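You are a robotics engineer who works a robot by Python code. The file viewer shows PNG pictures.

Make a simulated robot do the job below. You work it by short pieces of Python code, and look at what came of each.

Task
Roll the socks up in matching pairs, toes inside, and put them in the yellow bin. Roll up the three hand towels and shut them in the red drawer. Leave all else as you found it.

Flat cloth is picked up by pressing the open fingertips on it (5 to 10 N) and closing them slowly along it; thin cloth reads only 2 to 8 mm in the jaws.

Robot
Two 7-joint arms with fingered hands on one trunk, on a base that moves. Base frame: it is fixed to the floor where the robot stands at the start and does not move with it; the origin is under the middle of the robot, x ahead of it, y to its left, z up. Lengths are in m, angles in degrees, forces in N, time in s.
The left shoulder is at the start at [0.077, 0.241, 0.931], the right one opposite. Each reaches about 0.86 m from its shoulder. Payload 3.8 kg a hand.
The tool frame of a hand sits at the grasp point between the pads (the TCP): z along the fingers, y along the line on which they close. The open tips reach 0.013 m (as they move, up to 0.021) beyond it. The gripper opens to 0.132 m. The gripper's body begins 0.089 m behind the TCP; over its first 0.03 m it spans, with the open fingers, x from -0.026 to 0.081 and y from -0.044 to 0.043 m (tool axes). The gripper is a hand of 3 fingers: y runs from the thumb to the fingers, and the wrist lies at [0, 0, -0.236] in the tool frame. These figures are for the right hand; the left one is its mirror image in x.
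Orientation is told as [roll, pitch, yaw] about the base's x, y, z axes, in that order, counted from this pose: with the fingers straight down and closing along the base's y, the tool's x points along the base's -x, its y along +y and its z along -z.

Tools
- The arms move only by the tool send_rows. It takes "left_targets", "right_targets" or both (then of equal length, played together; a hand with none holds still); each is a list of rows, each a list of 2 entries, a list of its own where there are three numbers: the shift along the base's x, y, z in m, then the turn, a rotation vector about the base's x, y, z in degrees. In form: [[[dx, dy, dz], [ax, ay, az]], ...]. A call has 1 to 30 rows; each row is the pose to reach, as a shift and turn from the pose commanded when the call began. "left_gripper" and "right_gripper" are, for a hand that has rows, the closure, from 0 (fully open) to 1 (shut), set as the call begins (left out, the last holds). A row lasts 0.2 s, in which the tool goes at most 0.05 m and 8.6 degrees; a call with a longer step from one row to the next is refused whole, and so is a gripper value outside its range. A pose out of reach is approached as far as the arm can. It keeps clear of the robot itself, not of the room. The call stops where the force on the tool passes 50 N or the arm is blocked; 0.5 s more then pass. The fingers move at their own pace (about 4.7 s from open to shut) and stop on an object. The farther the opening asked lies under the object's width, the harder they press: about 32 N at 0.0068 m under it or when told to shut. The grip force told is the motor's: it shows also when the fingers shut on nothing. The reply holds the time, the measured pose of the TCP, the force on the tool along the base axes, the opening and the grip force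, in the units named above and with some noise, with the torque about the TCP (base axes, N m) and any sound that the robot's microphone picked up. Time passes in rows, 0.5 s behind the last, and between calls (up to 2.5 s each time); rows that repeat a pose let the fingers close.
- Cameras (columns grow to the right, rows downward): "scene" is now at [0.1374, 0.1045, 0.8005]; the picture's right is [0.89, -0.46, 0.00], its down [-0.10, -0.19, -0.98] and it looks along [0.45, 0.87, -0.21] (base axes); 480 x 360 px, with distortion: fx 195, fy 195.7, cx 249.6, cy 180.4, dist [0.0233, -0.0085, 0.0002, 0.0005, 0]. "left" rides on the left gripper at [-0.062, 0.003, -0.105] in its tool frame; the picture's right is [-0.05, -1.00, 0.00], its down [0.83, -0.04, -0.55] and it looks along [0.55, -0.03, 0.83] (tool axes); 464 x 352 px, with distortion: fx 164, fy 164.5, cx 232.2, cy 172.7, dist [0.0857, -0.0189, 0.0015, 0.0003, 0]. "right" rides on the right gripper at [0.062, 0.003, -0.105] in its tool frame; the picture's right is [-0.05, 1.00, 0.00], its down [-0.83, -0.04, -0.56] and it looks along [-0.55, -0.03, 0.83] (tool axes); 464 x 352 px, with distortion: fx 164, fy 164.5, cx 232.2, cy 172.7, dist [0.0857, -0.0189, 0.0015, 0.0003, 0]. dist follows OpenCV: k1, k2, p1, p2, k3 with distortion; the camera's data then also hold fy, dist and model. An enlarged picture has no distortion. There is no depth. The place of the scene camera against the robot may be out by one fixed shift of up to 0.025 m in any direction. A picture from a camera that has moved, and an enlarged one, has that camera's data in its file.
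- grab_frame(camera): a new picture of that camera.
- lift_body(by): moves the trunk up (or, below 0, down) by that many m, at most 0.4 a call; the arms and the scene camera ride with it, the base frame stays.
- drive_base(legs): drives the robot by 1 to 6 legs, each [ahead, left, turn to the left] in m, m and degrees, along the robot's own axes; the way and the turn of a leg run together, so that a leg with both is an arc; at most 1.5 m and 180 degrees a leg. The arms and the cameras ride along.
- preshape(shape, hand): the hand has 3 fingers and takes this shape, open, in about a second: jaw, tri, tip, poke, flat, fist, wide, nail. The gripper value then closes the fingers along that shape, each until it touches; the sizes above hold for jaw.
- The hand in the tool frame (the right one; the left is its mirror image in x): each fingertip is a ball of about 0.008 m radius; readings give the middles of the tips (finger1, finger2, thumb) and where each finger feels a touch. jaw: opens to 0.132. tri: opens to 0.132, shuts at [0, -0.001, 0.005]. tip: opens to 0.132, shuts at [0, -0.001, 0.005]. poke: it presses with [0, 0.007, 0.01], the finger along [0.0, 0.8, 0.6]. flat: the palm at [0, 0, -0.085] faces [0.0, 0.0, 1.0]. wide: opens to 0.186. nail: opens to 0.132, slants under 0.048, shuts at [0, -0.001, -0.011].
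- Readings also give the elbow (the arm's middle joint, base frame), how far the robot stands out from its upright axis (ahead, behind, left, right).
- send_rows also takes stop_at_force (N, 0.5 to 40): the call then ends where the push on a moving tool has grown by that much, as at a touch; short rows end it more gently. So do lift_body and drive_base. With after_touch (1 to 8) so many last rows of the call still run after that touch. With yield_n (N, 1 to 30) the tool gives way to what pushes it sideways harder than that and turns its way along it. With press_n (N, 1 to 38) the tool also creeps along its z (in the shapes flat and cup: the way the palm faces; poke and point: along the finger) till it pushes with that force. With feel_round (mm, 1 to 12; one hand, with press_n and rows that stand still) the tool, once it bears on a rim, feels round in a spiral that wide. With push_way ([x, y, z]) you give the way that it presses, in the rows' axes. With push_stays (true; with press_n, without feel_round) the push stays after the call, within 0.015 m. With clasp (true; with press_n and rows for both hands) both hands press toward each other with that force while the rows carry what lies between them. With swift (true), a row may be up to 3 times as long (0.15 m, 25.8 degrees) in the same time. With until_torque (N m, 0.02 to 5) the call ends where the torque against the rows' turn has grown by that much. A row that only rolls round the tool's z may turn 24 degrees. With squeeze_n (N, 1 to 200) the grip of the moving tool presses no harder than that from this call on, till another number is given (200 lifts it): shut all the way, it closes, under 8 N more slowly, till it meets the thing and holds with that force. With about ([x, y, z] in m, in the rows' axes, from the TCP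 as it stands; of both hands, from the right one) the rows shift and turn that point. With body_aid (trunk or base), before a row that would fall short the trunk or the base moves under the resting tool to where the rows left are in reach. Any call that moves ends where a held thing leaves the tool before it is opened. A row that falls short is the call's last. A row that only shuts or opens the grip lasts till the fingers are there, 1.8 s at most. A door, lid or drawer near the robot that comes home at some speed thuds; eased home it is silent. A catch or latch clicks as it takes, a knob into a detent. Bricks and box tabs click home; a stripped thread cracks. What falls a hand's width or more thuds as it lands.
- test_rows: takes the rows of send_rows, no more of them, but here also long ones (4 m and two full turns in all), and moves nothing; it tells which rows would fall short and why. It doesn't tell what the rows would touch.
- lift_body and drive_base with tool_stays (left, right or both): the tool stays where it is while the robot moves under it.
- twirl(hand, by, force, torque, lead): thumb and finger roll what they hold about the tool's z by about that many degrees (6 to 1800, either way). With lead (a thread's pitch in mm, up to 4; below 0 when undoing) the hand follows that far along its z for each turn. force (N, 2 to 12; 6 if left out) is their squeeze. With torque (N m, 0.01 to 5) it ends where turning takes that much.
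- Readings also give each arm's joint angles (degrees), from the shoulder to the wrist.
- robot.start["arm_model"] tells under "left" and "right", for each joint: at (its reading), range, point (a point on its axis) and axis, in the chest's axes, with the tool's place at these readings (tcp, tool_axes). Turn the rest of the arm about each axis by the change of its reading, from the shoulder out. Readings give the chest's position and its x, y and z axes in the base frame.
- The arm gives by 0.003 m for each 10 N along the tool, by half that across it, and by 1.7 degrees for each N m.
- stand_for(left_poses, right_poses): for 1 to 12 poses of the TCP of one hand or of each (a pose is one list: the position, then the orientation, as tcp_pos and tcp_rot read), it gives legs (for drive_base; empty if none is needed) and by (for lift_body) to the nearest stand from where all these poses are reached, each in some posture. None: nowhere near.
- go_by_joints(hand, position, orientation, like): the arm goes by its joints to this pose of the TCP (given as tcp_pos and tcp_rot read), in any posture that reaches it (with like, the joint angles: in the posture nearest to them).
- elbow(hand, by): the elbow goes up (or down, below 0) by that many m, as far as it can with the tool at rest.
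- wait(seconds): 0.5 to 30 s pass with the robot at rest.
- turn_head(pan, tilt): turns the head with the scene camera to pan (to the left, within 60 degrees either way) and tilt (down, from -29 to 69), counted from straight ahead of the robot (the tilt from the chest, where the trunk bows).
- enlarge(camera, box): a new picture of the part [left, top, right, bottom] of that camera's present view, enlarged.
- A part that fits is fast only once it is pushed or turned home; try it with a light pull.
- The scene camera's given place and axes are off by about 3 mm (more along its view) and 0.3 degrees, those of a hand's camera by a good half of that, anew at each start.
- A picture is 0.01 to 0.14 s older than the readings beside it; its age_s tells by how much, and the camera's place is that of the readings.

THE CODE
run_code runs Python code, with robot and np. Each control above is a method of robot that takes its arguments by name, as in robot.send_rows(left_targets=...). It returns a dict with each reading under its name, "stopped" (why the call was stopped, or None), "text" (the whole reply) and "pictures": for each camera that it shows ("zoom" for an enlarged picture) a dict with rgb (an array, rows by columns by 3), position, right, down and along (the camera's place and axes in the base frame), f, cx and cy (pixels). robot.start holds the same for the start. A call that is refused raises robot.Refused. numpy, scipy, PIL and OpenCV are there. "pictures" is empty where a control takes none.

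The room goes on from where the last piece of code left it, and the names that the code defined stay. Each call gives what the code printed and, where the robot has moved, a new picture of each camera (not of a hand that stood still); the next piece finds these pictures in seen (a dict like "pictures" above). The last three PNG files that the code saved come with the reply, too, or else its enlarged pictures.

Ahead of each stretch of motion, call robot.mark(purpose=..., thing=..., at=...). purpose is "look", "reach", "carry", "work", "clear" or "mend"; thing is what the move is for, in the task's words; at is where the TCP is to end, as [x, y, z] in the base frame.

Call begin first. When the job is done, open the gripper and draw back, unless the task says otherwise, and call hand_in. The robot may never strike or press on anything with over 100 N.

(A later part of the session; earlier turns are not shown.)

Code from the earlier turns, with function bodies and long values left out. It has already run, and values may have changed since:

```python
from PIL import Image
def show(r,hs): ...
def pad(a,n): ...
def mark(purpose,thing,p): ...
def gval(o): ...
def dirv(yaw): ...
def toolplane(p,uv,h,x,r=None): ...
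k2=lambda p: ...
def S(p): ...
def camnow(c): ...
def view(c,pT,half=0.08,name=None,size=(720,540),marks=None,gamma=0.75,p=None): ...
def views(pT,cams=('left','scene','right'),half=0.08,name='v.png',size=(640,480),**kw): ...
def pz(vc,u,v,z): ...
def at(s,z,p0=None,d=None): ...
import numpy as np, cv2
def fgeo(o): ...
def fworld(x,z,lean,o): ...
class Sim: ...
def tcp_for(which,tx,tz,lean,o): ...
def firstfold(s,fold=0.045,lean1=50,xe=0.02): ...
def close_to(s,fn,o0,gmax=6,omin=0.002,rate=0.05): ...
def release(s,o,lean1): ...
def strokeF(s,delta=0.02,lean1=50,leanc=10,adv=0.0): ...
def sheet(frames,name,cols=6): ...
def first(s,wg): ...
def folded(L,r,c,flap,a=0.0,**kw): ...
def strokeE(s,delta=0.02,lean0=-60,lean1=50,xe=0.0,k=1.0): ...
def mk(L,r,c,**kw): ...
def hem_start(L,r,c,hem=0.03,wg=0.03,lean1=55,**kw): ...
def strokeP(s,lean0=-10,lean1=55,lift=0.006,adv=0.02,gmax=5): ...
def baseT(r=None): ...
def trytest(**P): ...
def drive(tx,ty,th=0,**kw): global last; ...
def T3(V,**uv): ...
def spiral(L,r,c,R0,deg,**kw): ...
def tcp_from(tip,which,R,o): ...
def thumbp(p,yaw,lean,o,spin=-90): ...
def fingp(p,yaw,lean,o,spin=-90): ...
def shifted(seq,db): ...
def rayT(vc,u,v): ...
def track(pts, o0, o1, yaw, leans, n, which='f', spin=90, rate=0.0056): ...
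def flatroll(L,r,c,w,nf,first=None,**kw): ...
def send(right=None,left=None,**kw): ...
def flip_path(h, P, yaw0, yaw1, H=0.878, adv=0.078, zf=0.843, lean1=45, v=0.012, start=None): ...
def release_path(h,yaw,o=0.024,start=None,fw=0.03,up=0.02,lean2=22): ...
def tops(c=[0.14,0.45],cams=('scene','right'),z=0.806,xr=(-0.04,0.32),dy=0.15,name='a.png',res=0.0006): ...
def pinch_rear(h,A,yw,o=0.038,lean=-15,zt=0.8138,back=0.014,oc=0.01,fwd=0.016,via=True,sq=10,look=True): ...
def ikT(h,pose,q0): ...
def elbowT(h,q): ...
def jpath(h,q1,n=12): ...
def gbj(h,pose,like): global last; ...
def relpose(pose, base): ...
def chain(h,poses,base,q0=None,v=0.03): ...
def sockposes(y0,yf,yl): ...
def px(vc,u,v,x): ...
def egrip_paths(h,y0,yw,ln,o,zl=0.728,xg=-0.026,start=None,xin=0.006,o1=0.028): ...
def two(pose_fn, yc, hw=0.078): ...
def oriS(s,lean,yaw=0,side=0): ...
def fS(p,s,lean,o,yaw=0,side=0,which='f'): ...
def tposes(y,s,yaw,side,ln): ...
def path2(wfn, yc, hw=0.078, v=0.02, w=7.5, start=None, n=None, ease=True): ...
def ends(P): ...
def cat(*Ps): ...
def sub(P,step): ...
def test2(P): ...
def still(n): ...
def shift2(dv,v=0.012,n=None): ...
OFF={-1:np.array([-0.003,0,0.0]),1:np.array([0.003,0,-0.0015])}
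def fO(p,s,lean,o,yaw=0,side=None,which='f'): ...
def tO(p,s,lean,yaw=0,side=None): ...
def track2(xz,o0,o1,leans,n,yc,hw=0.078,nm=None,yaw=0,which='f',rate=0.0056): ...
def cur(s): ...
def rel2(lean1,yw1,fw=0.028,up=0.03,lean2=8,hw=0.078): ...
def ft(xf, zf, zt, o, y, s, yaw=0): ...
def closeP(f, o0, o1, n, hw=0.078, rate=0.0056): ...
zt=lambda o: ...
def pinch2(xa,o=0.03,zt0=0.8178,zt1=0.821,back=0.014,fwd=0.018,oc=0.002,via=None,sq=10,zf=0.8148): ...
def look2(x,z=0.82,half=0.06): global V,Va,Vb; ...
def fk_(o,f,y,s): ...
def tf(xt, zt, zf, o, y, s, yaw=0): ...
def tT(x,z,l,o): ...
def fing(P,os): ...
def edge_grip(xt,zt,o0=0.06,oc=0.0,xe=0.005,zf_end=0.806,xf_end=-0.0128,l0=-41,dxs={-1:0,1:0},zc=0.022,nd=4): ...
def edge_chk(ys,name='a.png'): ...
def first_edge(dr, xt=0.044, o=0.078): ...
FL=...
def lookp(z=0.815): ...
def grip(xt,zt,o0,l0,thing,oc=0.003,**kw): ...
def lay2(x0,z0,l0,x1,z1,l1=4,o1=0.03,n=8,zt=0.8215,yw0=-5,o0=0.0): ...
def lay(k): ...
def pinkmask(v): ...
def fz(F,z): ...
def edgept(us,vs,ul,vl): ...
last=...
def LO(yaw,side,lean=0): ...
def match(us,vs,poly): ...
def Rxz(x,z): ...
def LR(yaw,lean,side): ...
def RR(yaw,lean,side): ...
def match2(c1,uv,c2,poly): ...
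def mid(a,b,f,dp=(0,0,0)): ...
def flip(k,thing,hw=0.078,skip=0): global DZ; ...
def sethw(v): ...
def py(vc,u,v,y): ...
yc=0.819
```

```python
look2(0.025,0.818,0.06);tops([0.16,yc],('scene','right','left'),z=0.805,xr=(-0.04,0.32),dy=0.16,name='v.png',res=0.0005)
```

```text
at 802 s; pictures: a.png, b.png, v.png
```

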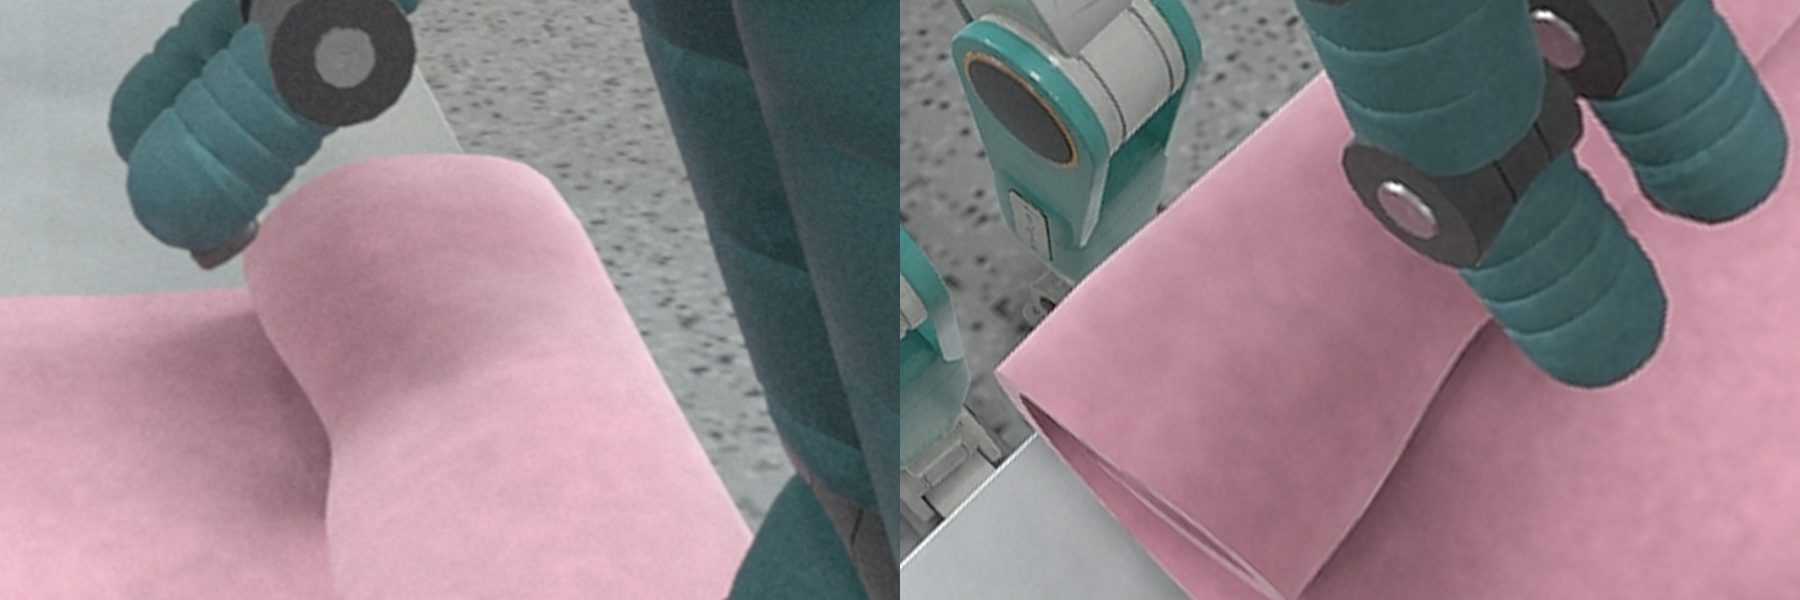

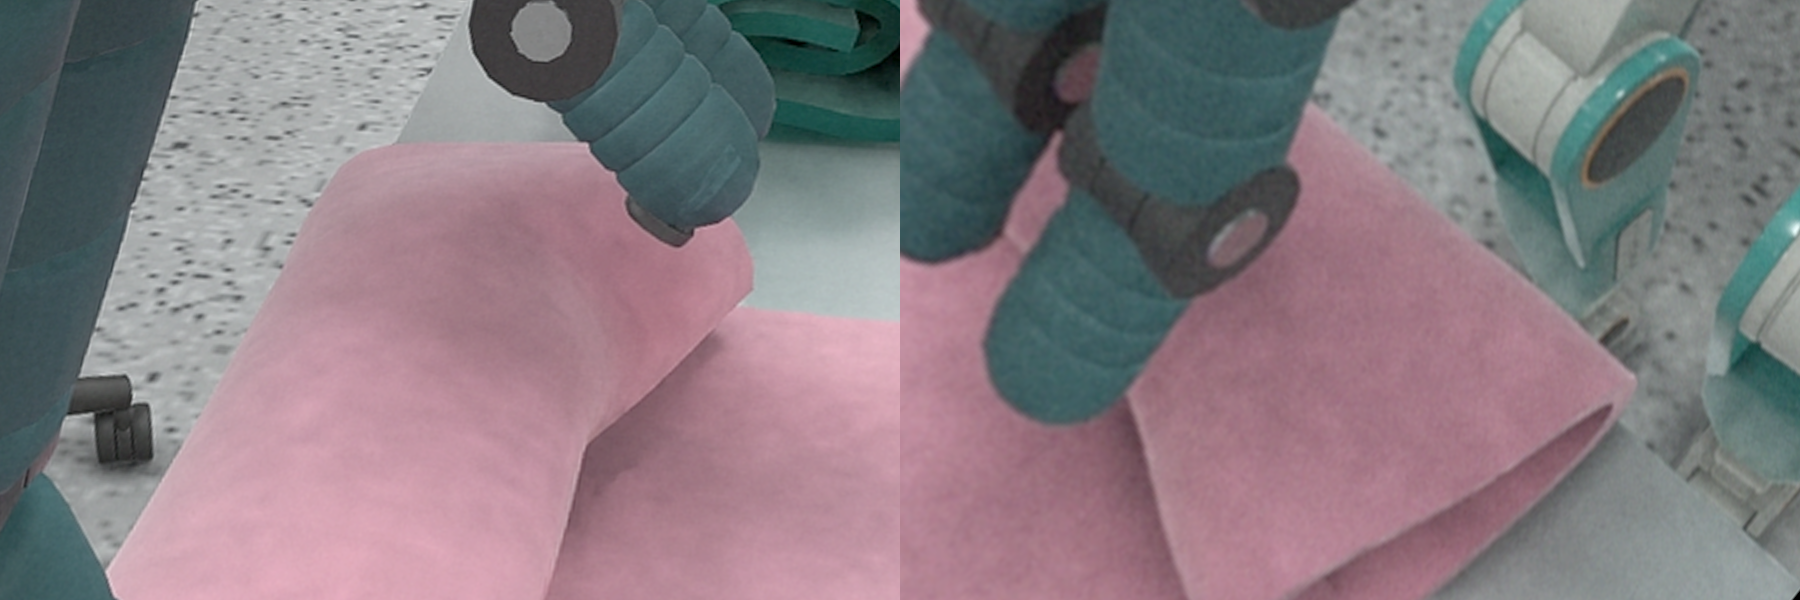

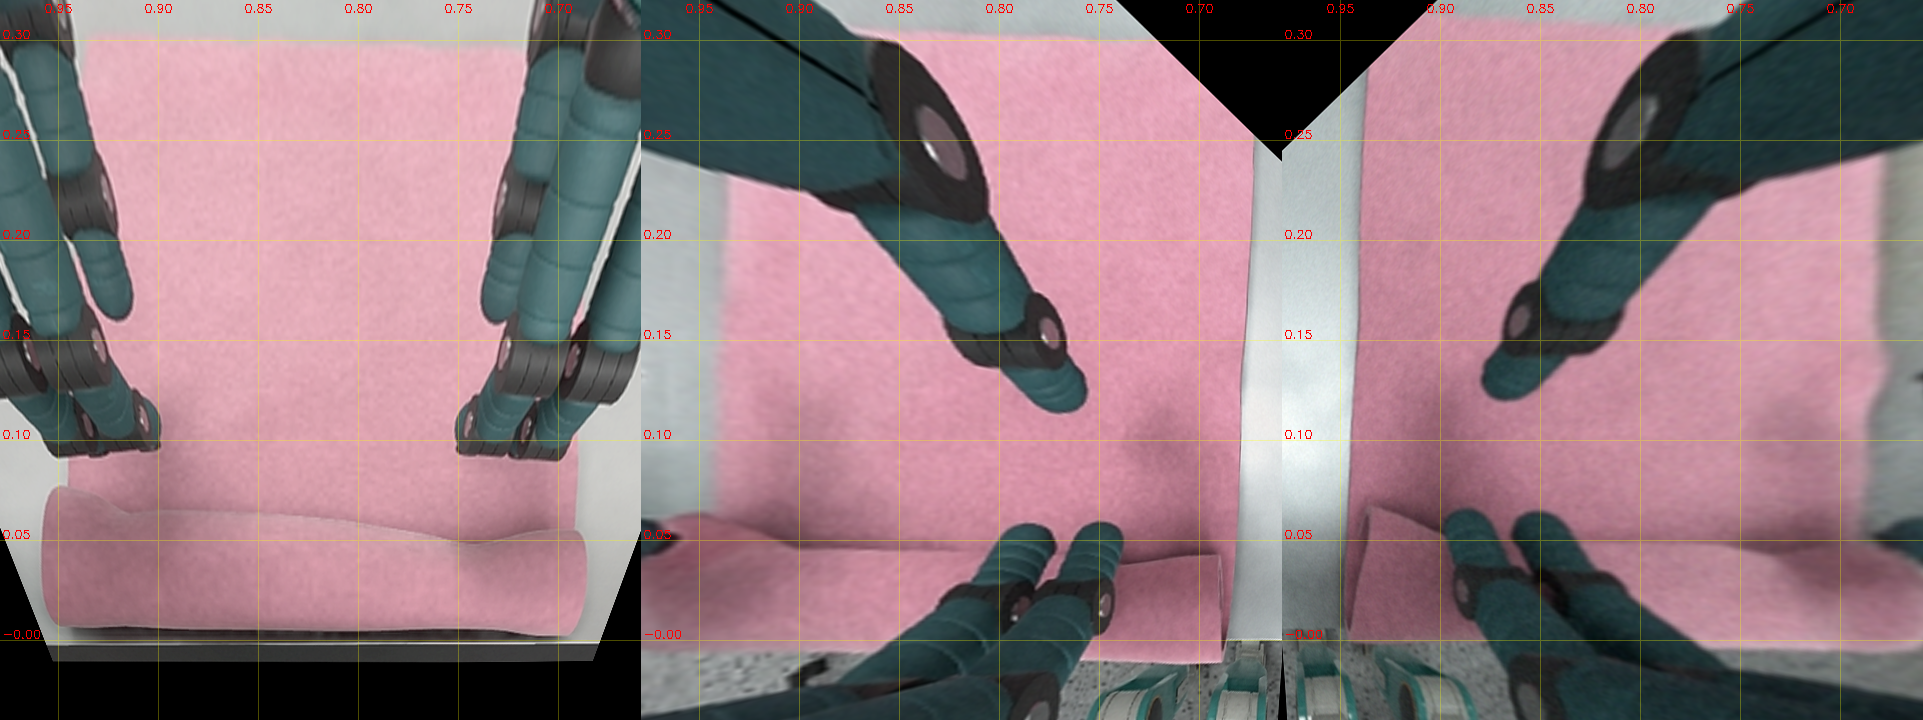

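```python
def grip(xt,zt,o0,l0,thing,oc=0.003,purpose='reach',**kw):
    A,B=edge_grip(xt,zt,o0=o0,l0=l0,oc=oc+0.001,**kw)
    xs=[(p+R@np.array([0,o0/2+0.008,0.005]))[0]-OFF[s][0] for h,s in (('right',-1),('left',1)) for p,R in A[h][-3:]]
    print('finger x at touchdown',np.round(xs,4))
    t=test2(cat(A,B))
    if t!='OK' or max(xs)>-0.0145: print(t,'not run');return None
    mark(purpose,thing,B['right'][-1][0])
    r=send(**A,rg=gval(o0),lg=gval(o0),quiet=True);print('press',r['right_ft_force'],r['left_ft_force'])
    r=send(**B,rg=gval(oc),lg=gval(oc),squeeze_n=7)
    look2(0.0,0.815,0.06);return r
sethw(0.077);yc=0.817
r=grip(0.029,0.819,0.058,-42,'pink hand towel',oc=0.003,purpose='mend',xf_end=-0.0138,zf_end=0.8075,xe=0.004,zc=0.033,nd=4,dxs={-1:-0.002,1:0.001})
```

```text
finger x at touchdown [-0.0329 -0.0291 -0.0277 -0.0298 -0.0261 -0.0247]
press [-1.5, 0.0, 1.0] [0.0, 0.6, 0.9]
right T [-0.0143  0.7394  0.8179] z-axis [ 0.76  0.11 -0.64] F [-1.1  0.4  0.4] open 0.0071 grip 7.1 q [91.4, 28.7, -125.2, 131.6, 9.4, -92.0, -35.1] tipz [0.8057 0.8078 0.8251]
left T [-0.0078  0.8944  0.8169] z-axis [ 0.76 -0.11 -0.64] F [ 0.2 -0.1 -0.4] open 0.0039 grip 3.9 q [79.0, 36.6, -113.3, 131.2, 3.8, -92.5, -51.0] tipz [0.8075 0.8091 0.8229]
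    time: 807.2 | left joints allow a turn about the tool's z of: [170.0, -290.0] | right joints allow a turn about the tool's z of: [330.0, -170.0] | stops so far: 1, the hardest at 74 N
at 808 s; pictures: scene, right, left, v.png, a.png, b.png
```

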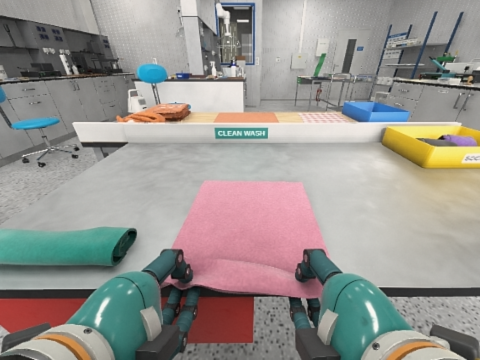

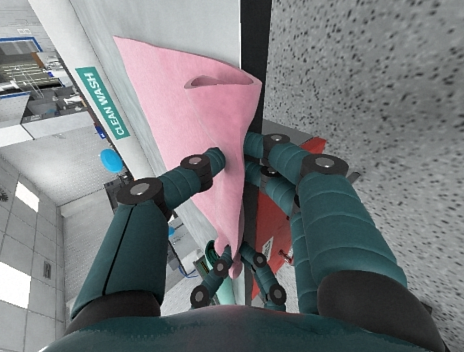

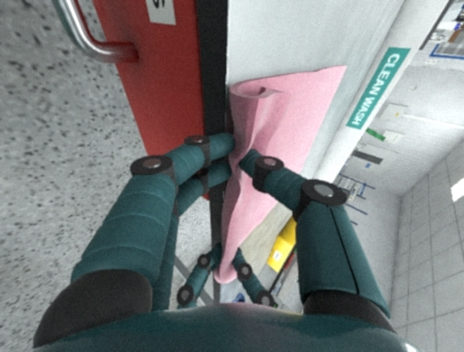

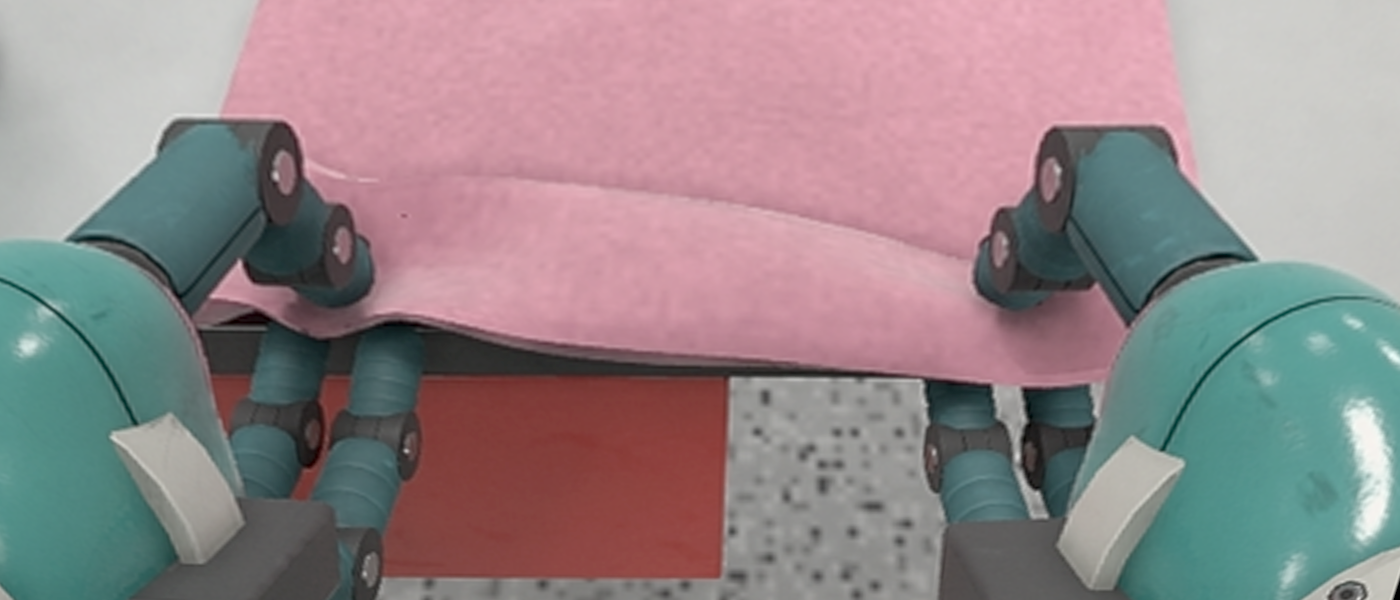

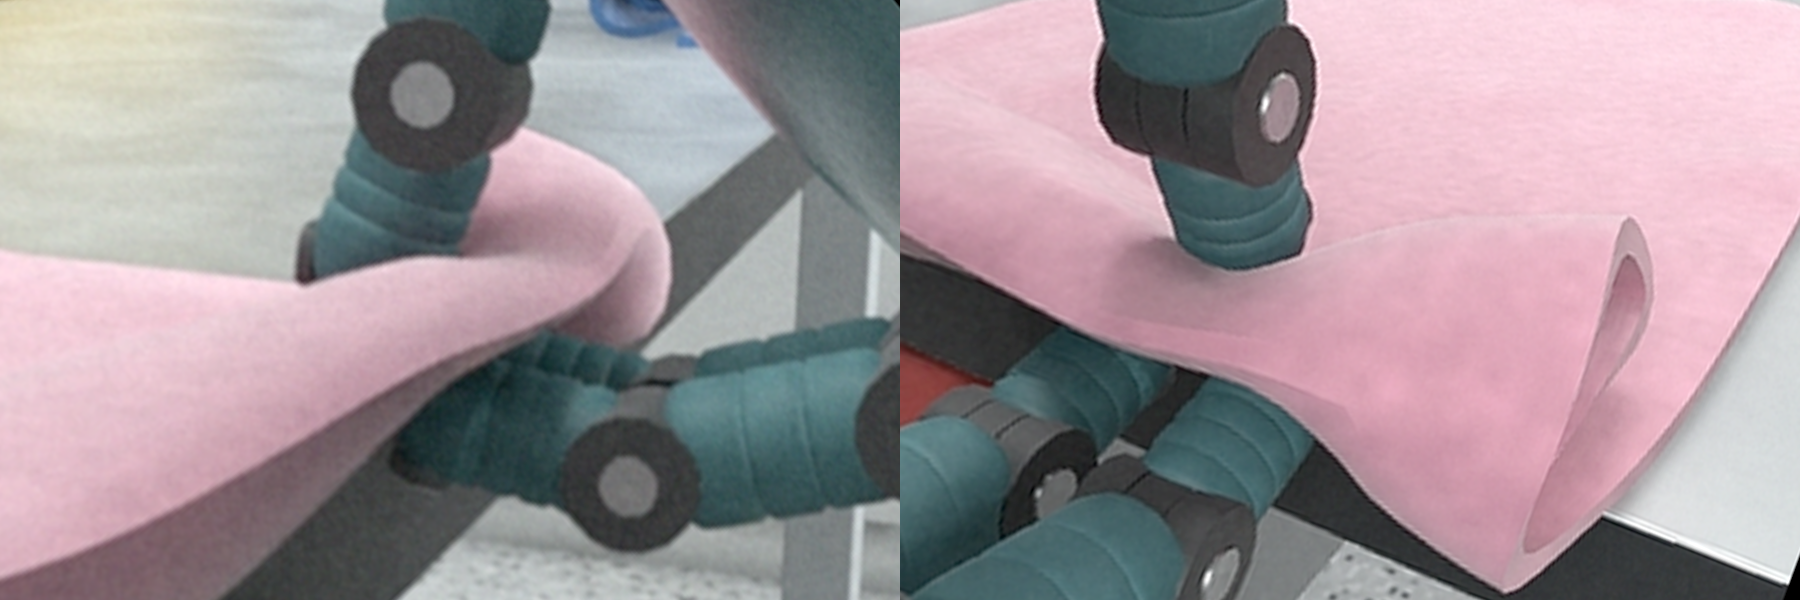

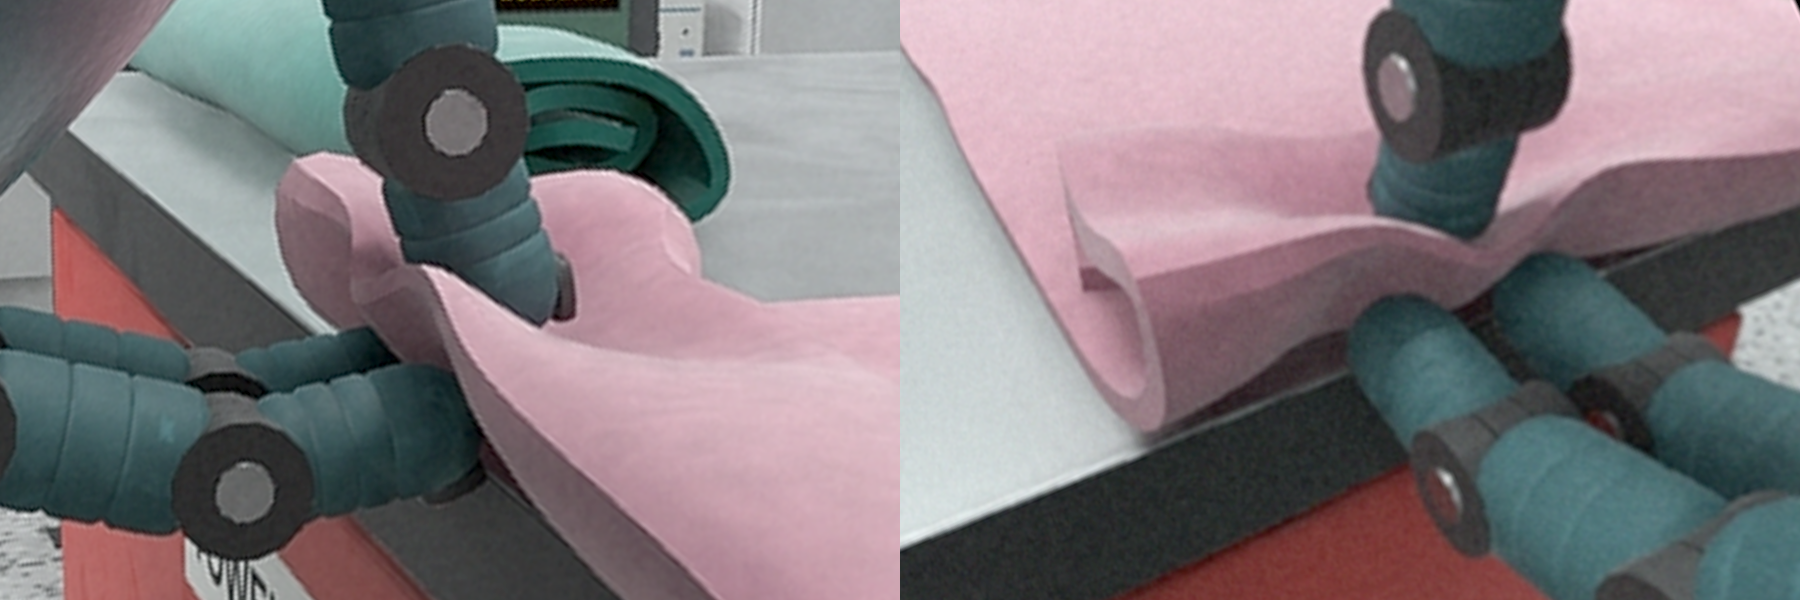

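```python
FL['3b']=dict(w=[(-0.005,0.832,-38,0),(0.011,0.845,-10,0),(0.032,0.849,18,-2),(0.051,0.844,36,-4),(0.063,0.838,43,-5)],lay=(0.054,0.839,43,0.068,0.829),o=0.038,zt=0.826,up=0.854,n=9)
def flip(k,thing,hw=0.077,skip=0,purpose='work',**kw):
    d=FL[k];dz={}
    for h,s in (('right',-1),('left',1)):
        x,z,l,yw=d['w'][-1];p,R=tO([x,0,z],s,l,yw);th=p+R@np.array(last[h+'_fingertips'][2])-OFF[s];dz[s]=max(0,d['zt']+0.0005-th[2])
    print('raise',dz)
    PF=path2(lambda y,s:[tO([x,y,z+dz[s]*a],s,l,yw) for (x,z,l,yw),a in zip(d['w'],(0,0,0.3,0.8,1))][skip:],yc,hw=hw,v=0.013,w=8)
    t=trytest(**PF)
    if t!='OK': print(t);return None
    global DZ;DZ=max(dz.values())
    mark(purpose,thing,PF['right'][-1][0]);return send(**PF,**kw)
r=flip('3b','pink hand towel',lg=gval(0.0));look2(0.055,0.825,0.06)
```

```text
raise {-1: 0, 1: 0}
right T [0.0582 0.7395 0.8372] z-axis [-0.67  0.16 -0.73] F [-1.9  0.9  0.7] open 0.0076 grip 6.9 q [87.2, 17.2, -103.5, 29.8, 139.3, -100.3, -149.2] tipz [0.8403 0.8422 0.8294]
left T [0.0651 0.8939 0.8363] z-axis [-0.67 -0.16 -0.72] F [-0.1  0.3 -0.6] open 0.0037 grip 7.3 q [84.0, 13.0, -90.9, 19.7, 126.5, -106.3, -151.0] tipz [0.837  0.8396 0.829 ]
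    time: 810.9 | left joints allow a turn about the tool's z of: [20.0, -330.0] | right joints allow a turn about the tool's z of: [320.0, -20.0] | stops so far: 1, the hardest at 74 N
at 811 s; pictures: scene, right, left, v.png, a.png, b.png
```

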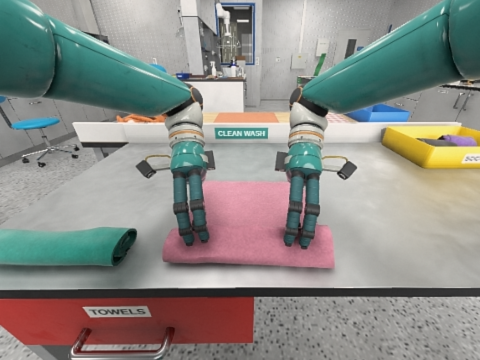

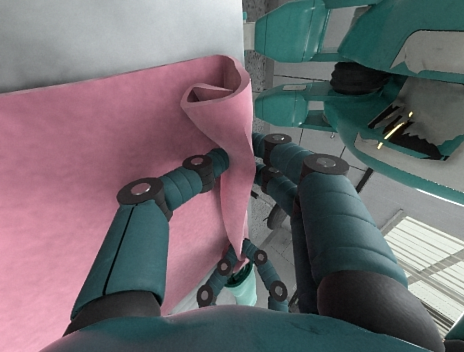

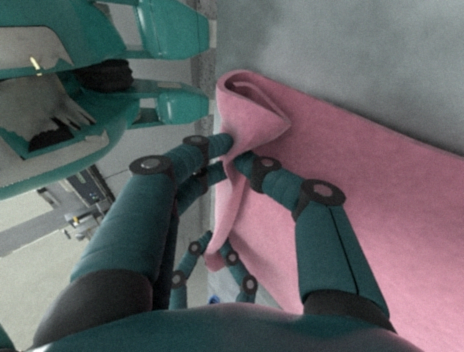

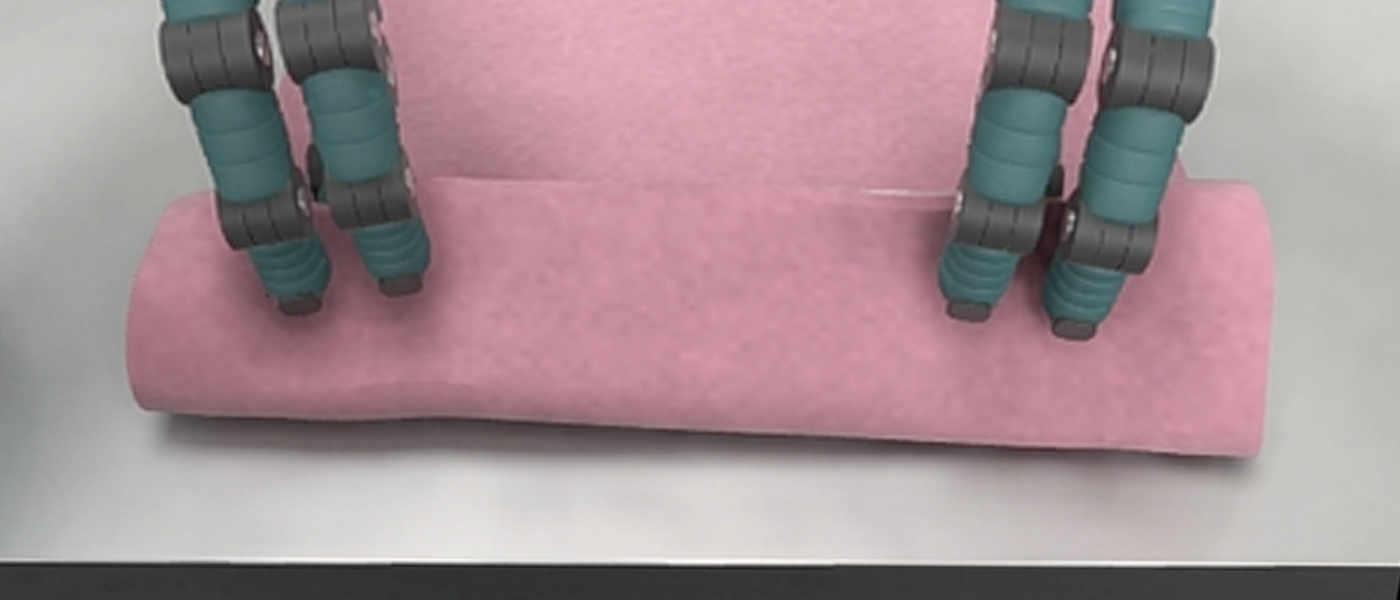

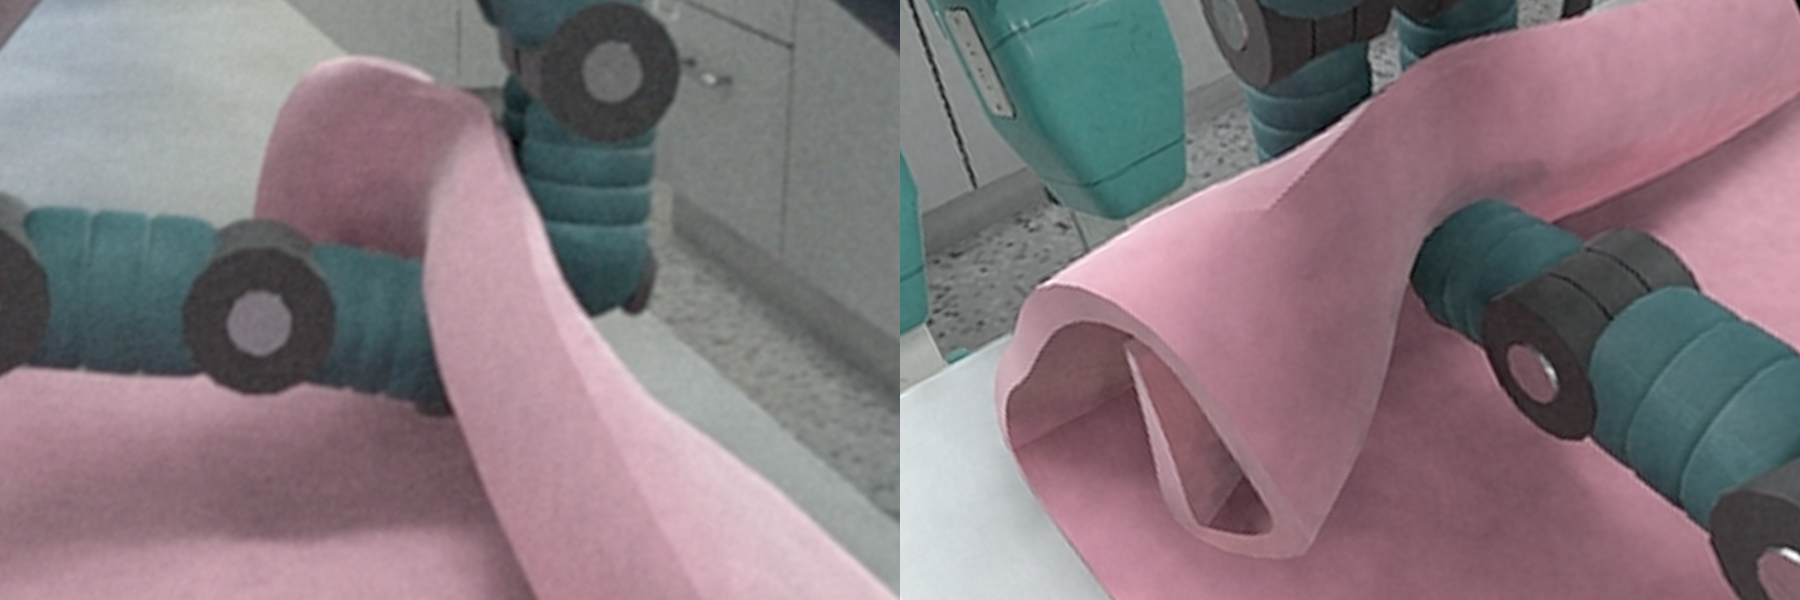

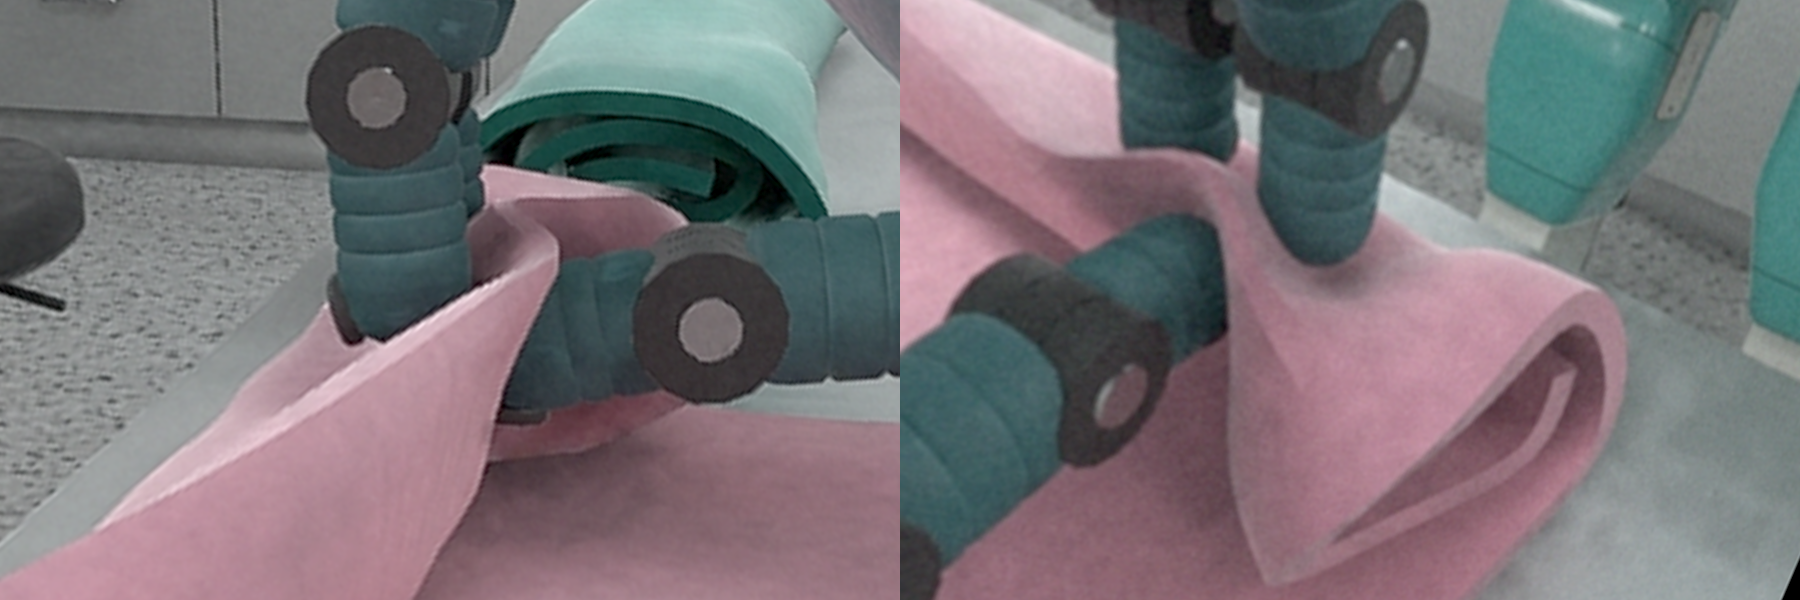

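```python
o0=max(last['right_opening'],last['left_opening'])
def lay3(x0,z0,l0,x1,z1,l1=4,o1=0.03,n=8,zt=0.8215,yw0=-5,o0=0.0):
    def f(o,fr,y,s):
        ln=l0+(l1-l0)*min(1,fr*1.25);z=max(z0+(z1-z0)*min(1,fr*1.5),zt+(o+0.0165)*np.sin(np.radians(ln)))
        return fO([x0+(x1-x0)*fr,y,z],s,ln,o,yw0*(1-fr))
    return closeP(f,o0,o1,n)
PL=lay3(0.053,0.839,43,0.074,0.828,o1=0.04,n=8,zt=0.82,o0=0.006)
fing(PL['right'],[min(0.04,0.006+0.0056*i) for i in range(1,9)])
t=test2(PL);print(t)
if t=='OK':
    r=send(**PL,rg=gval(0.04),lg=gval(0.04));look2(0.06,0.82,0.06)
```

```text
[0.052 0.74  0.837] [0.075 0.738 0.821]
[0.054 0.74  0.837] [0.084 0.738 0.821]
[0.057 0.74  0.836] [0.093 0.738 0.821]
[0.06  0.74  0.834] [0.103 0.738 0.821]
[0.062 0.74  0.831] [0.112 0.738 0.821]
[0.065 0.74  0.828] [0.121 0.739 0.823]
[0.067 0.74  0.828] [0.124 0.739 0.825]
[0.07  0.74  0.828] [0.127 0.74  0.825]
OK
right T [0.098  0.7385 0.8303] z-axis [-0.07  0.11 -0.99] F [-1.7  0.8  1.1] open 0.0389 grip 0.0 q [100.0, 37.2, -110.0, 82.0, 112.5, -53.5, -125.7] tipz [0.8246 0.828  0.8249]
left T [0.1045 0.8944 0.8293] z-axis [-0.07 -0.11 -0.99] F [-0.4  0.4 -0.5] open 0.0403 grip 0.0 q [93.5, 38.4, -99.8, 80.2, 104.6, -60.4, -124.1] tipz [0.8247 0.828  0.8239]
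    time: 813.0 | left joints allow a turn about the tool's z of: [50.0, -320.0] | right joints allow a turn about the tool's z of: [320.0, -50.0] | stops so far: 1, the hardest at 74 N
at 813 s; pictures: scene, right, left, v.png, a.png, b.png
```

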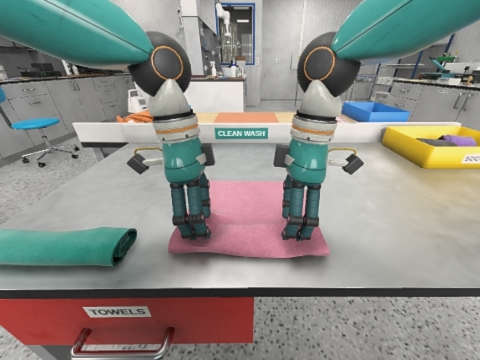

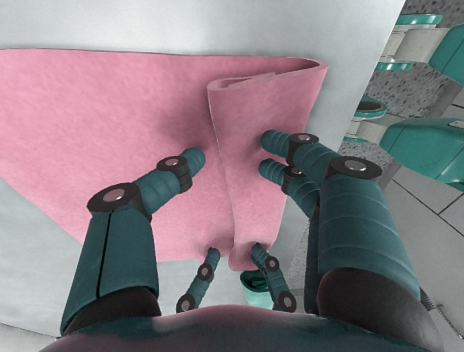

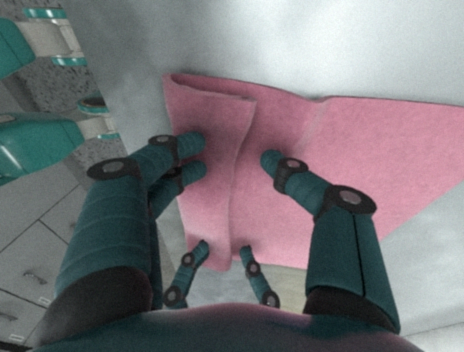

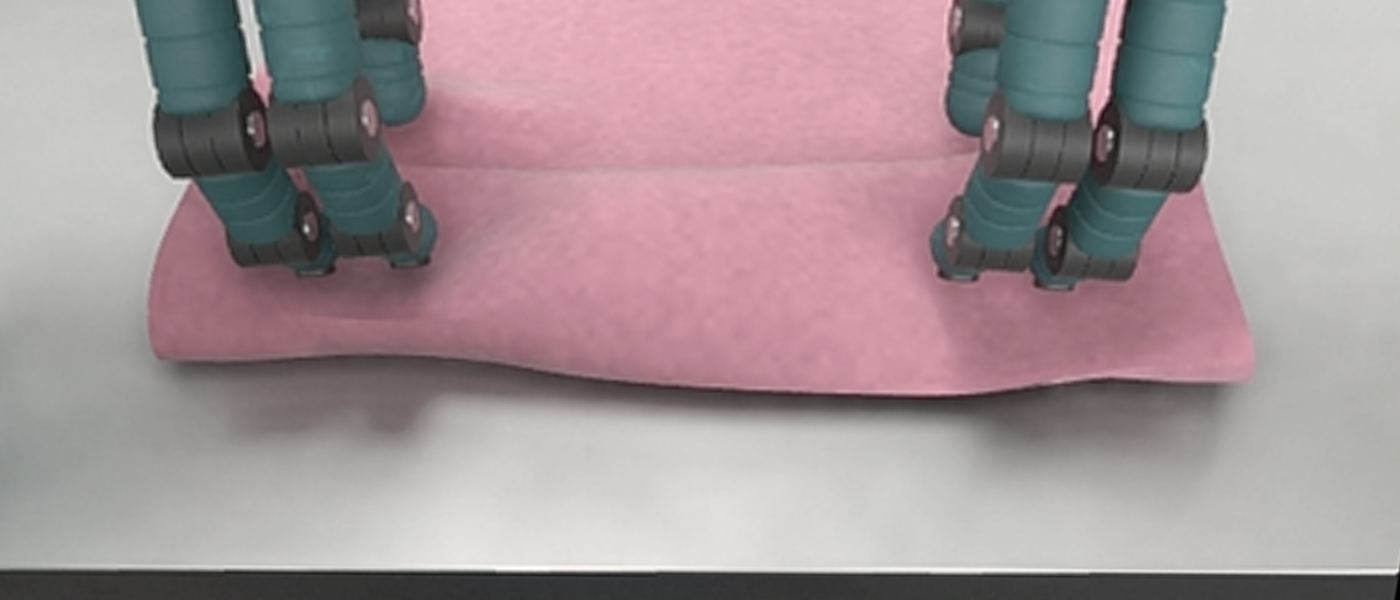

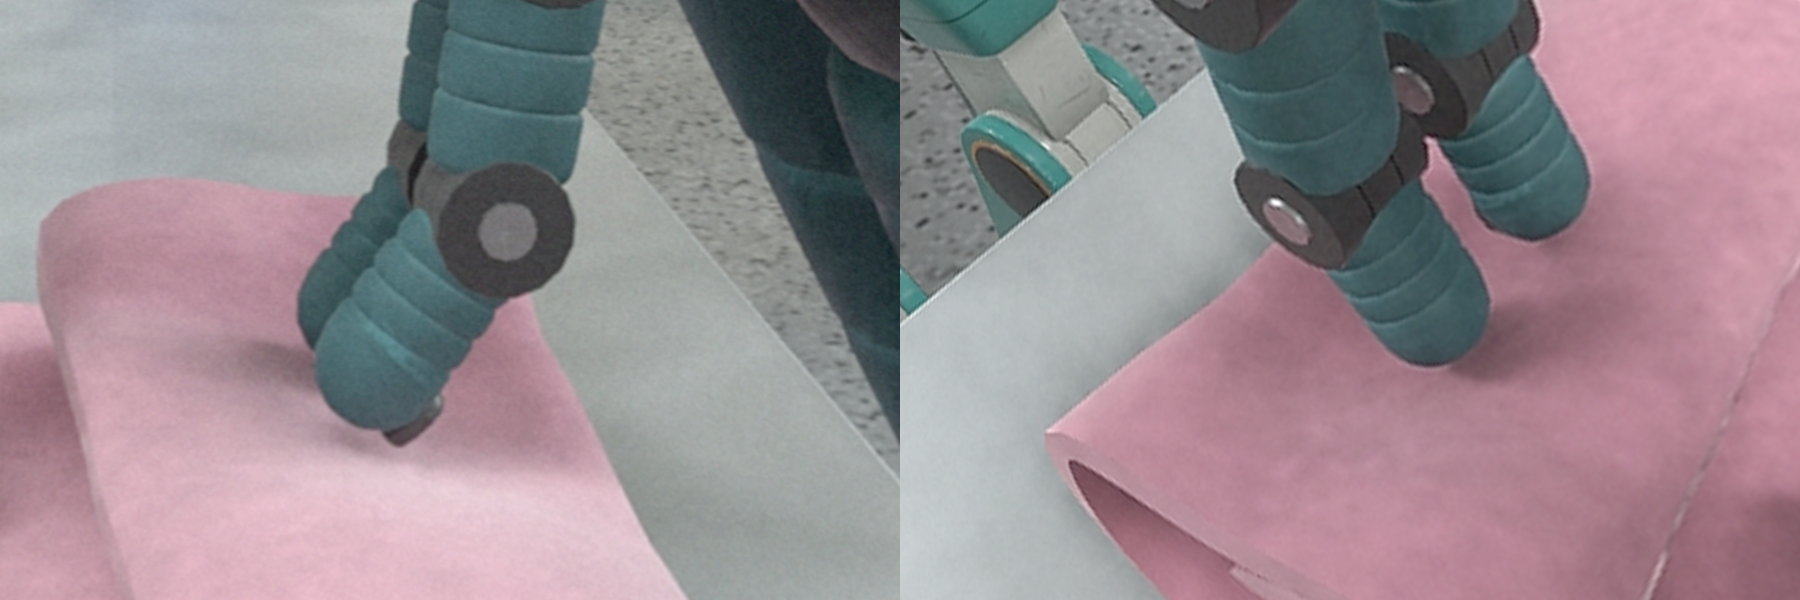

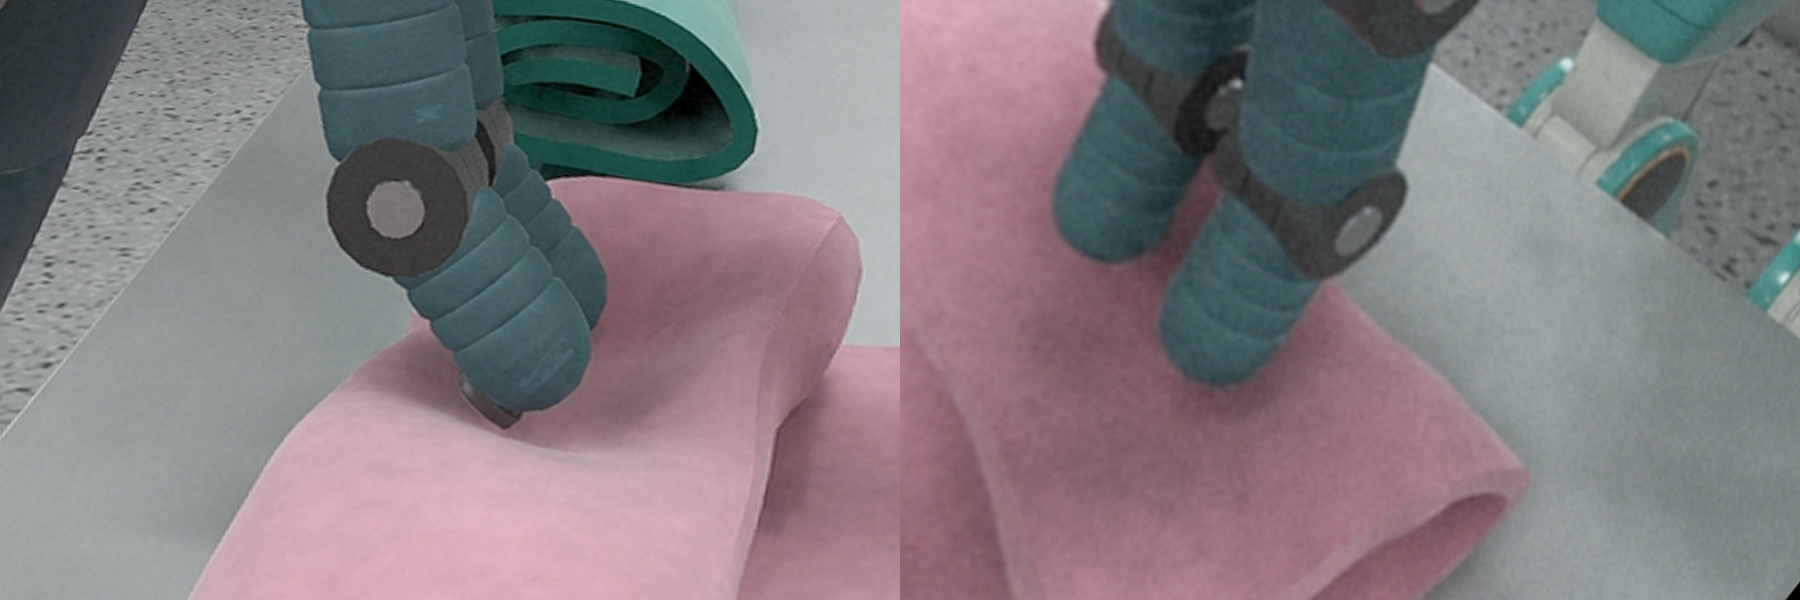

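```python
a=view('right',[0.08,0.692,0.818],0.045,size=(950,700));b=view('left',[0.085,0.94,0.818],0.045,size=(950,700))
Image.fromarray(np.hstack([a['img'],b['img']])).save('a.png')
tops([0.16,yc],('right','left'),z=0.815,xr=(-0.01,0.30),dy=0.16,name='v.png',res=0.0004)
```

```text
at 813 s; pictures: a.png, v.png
```

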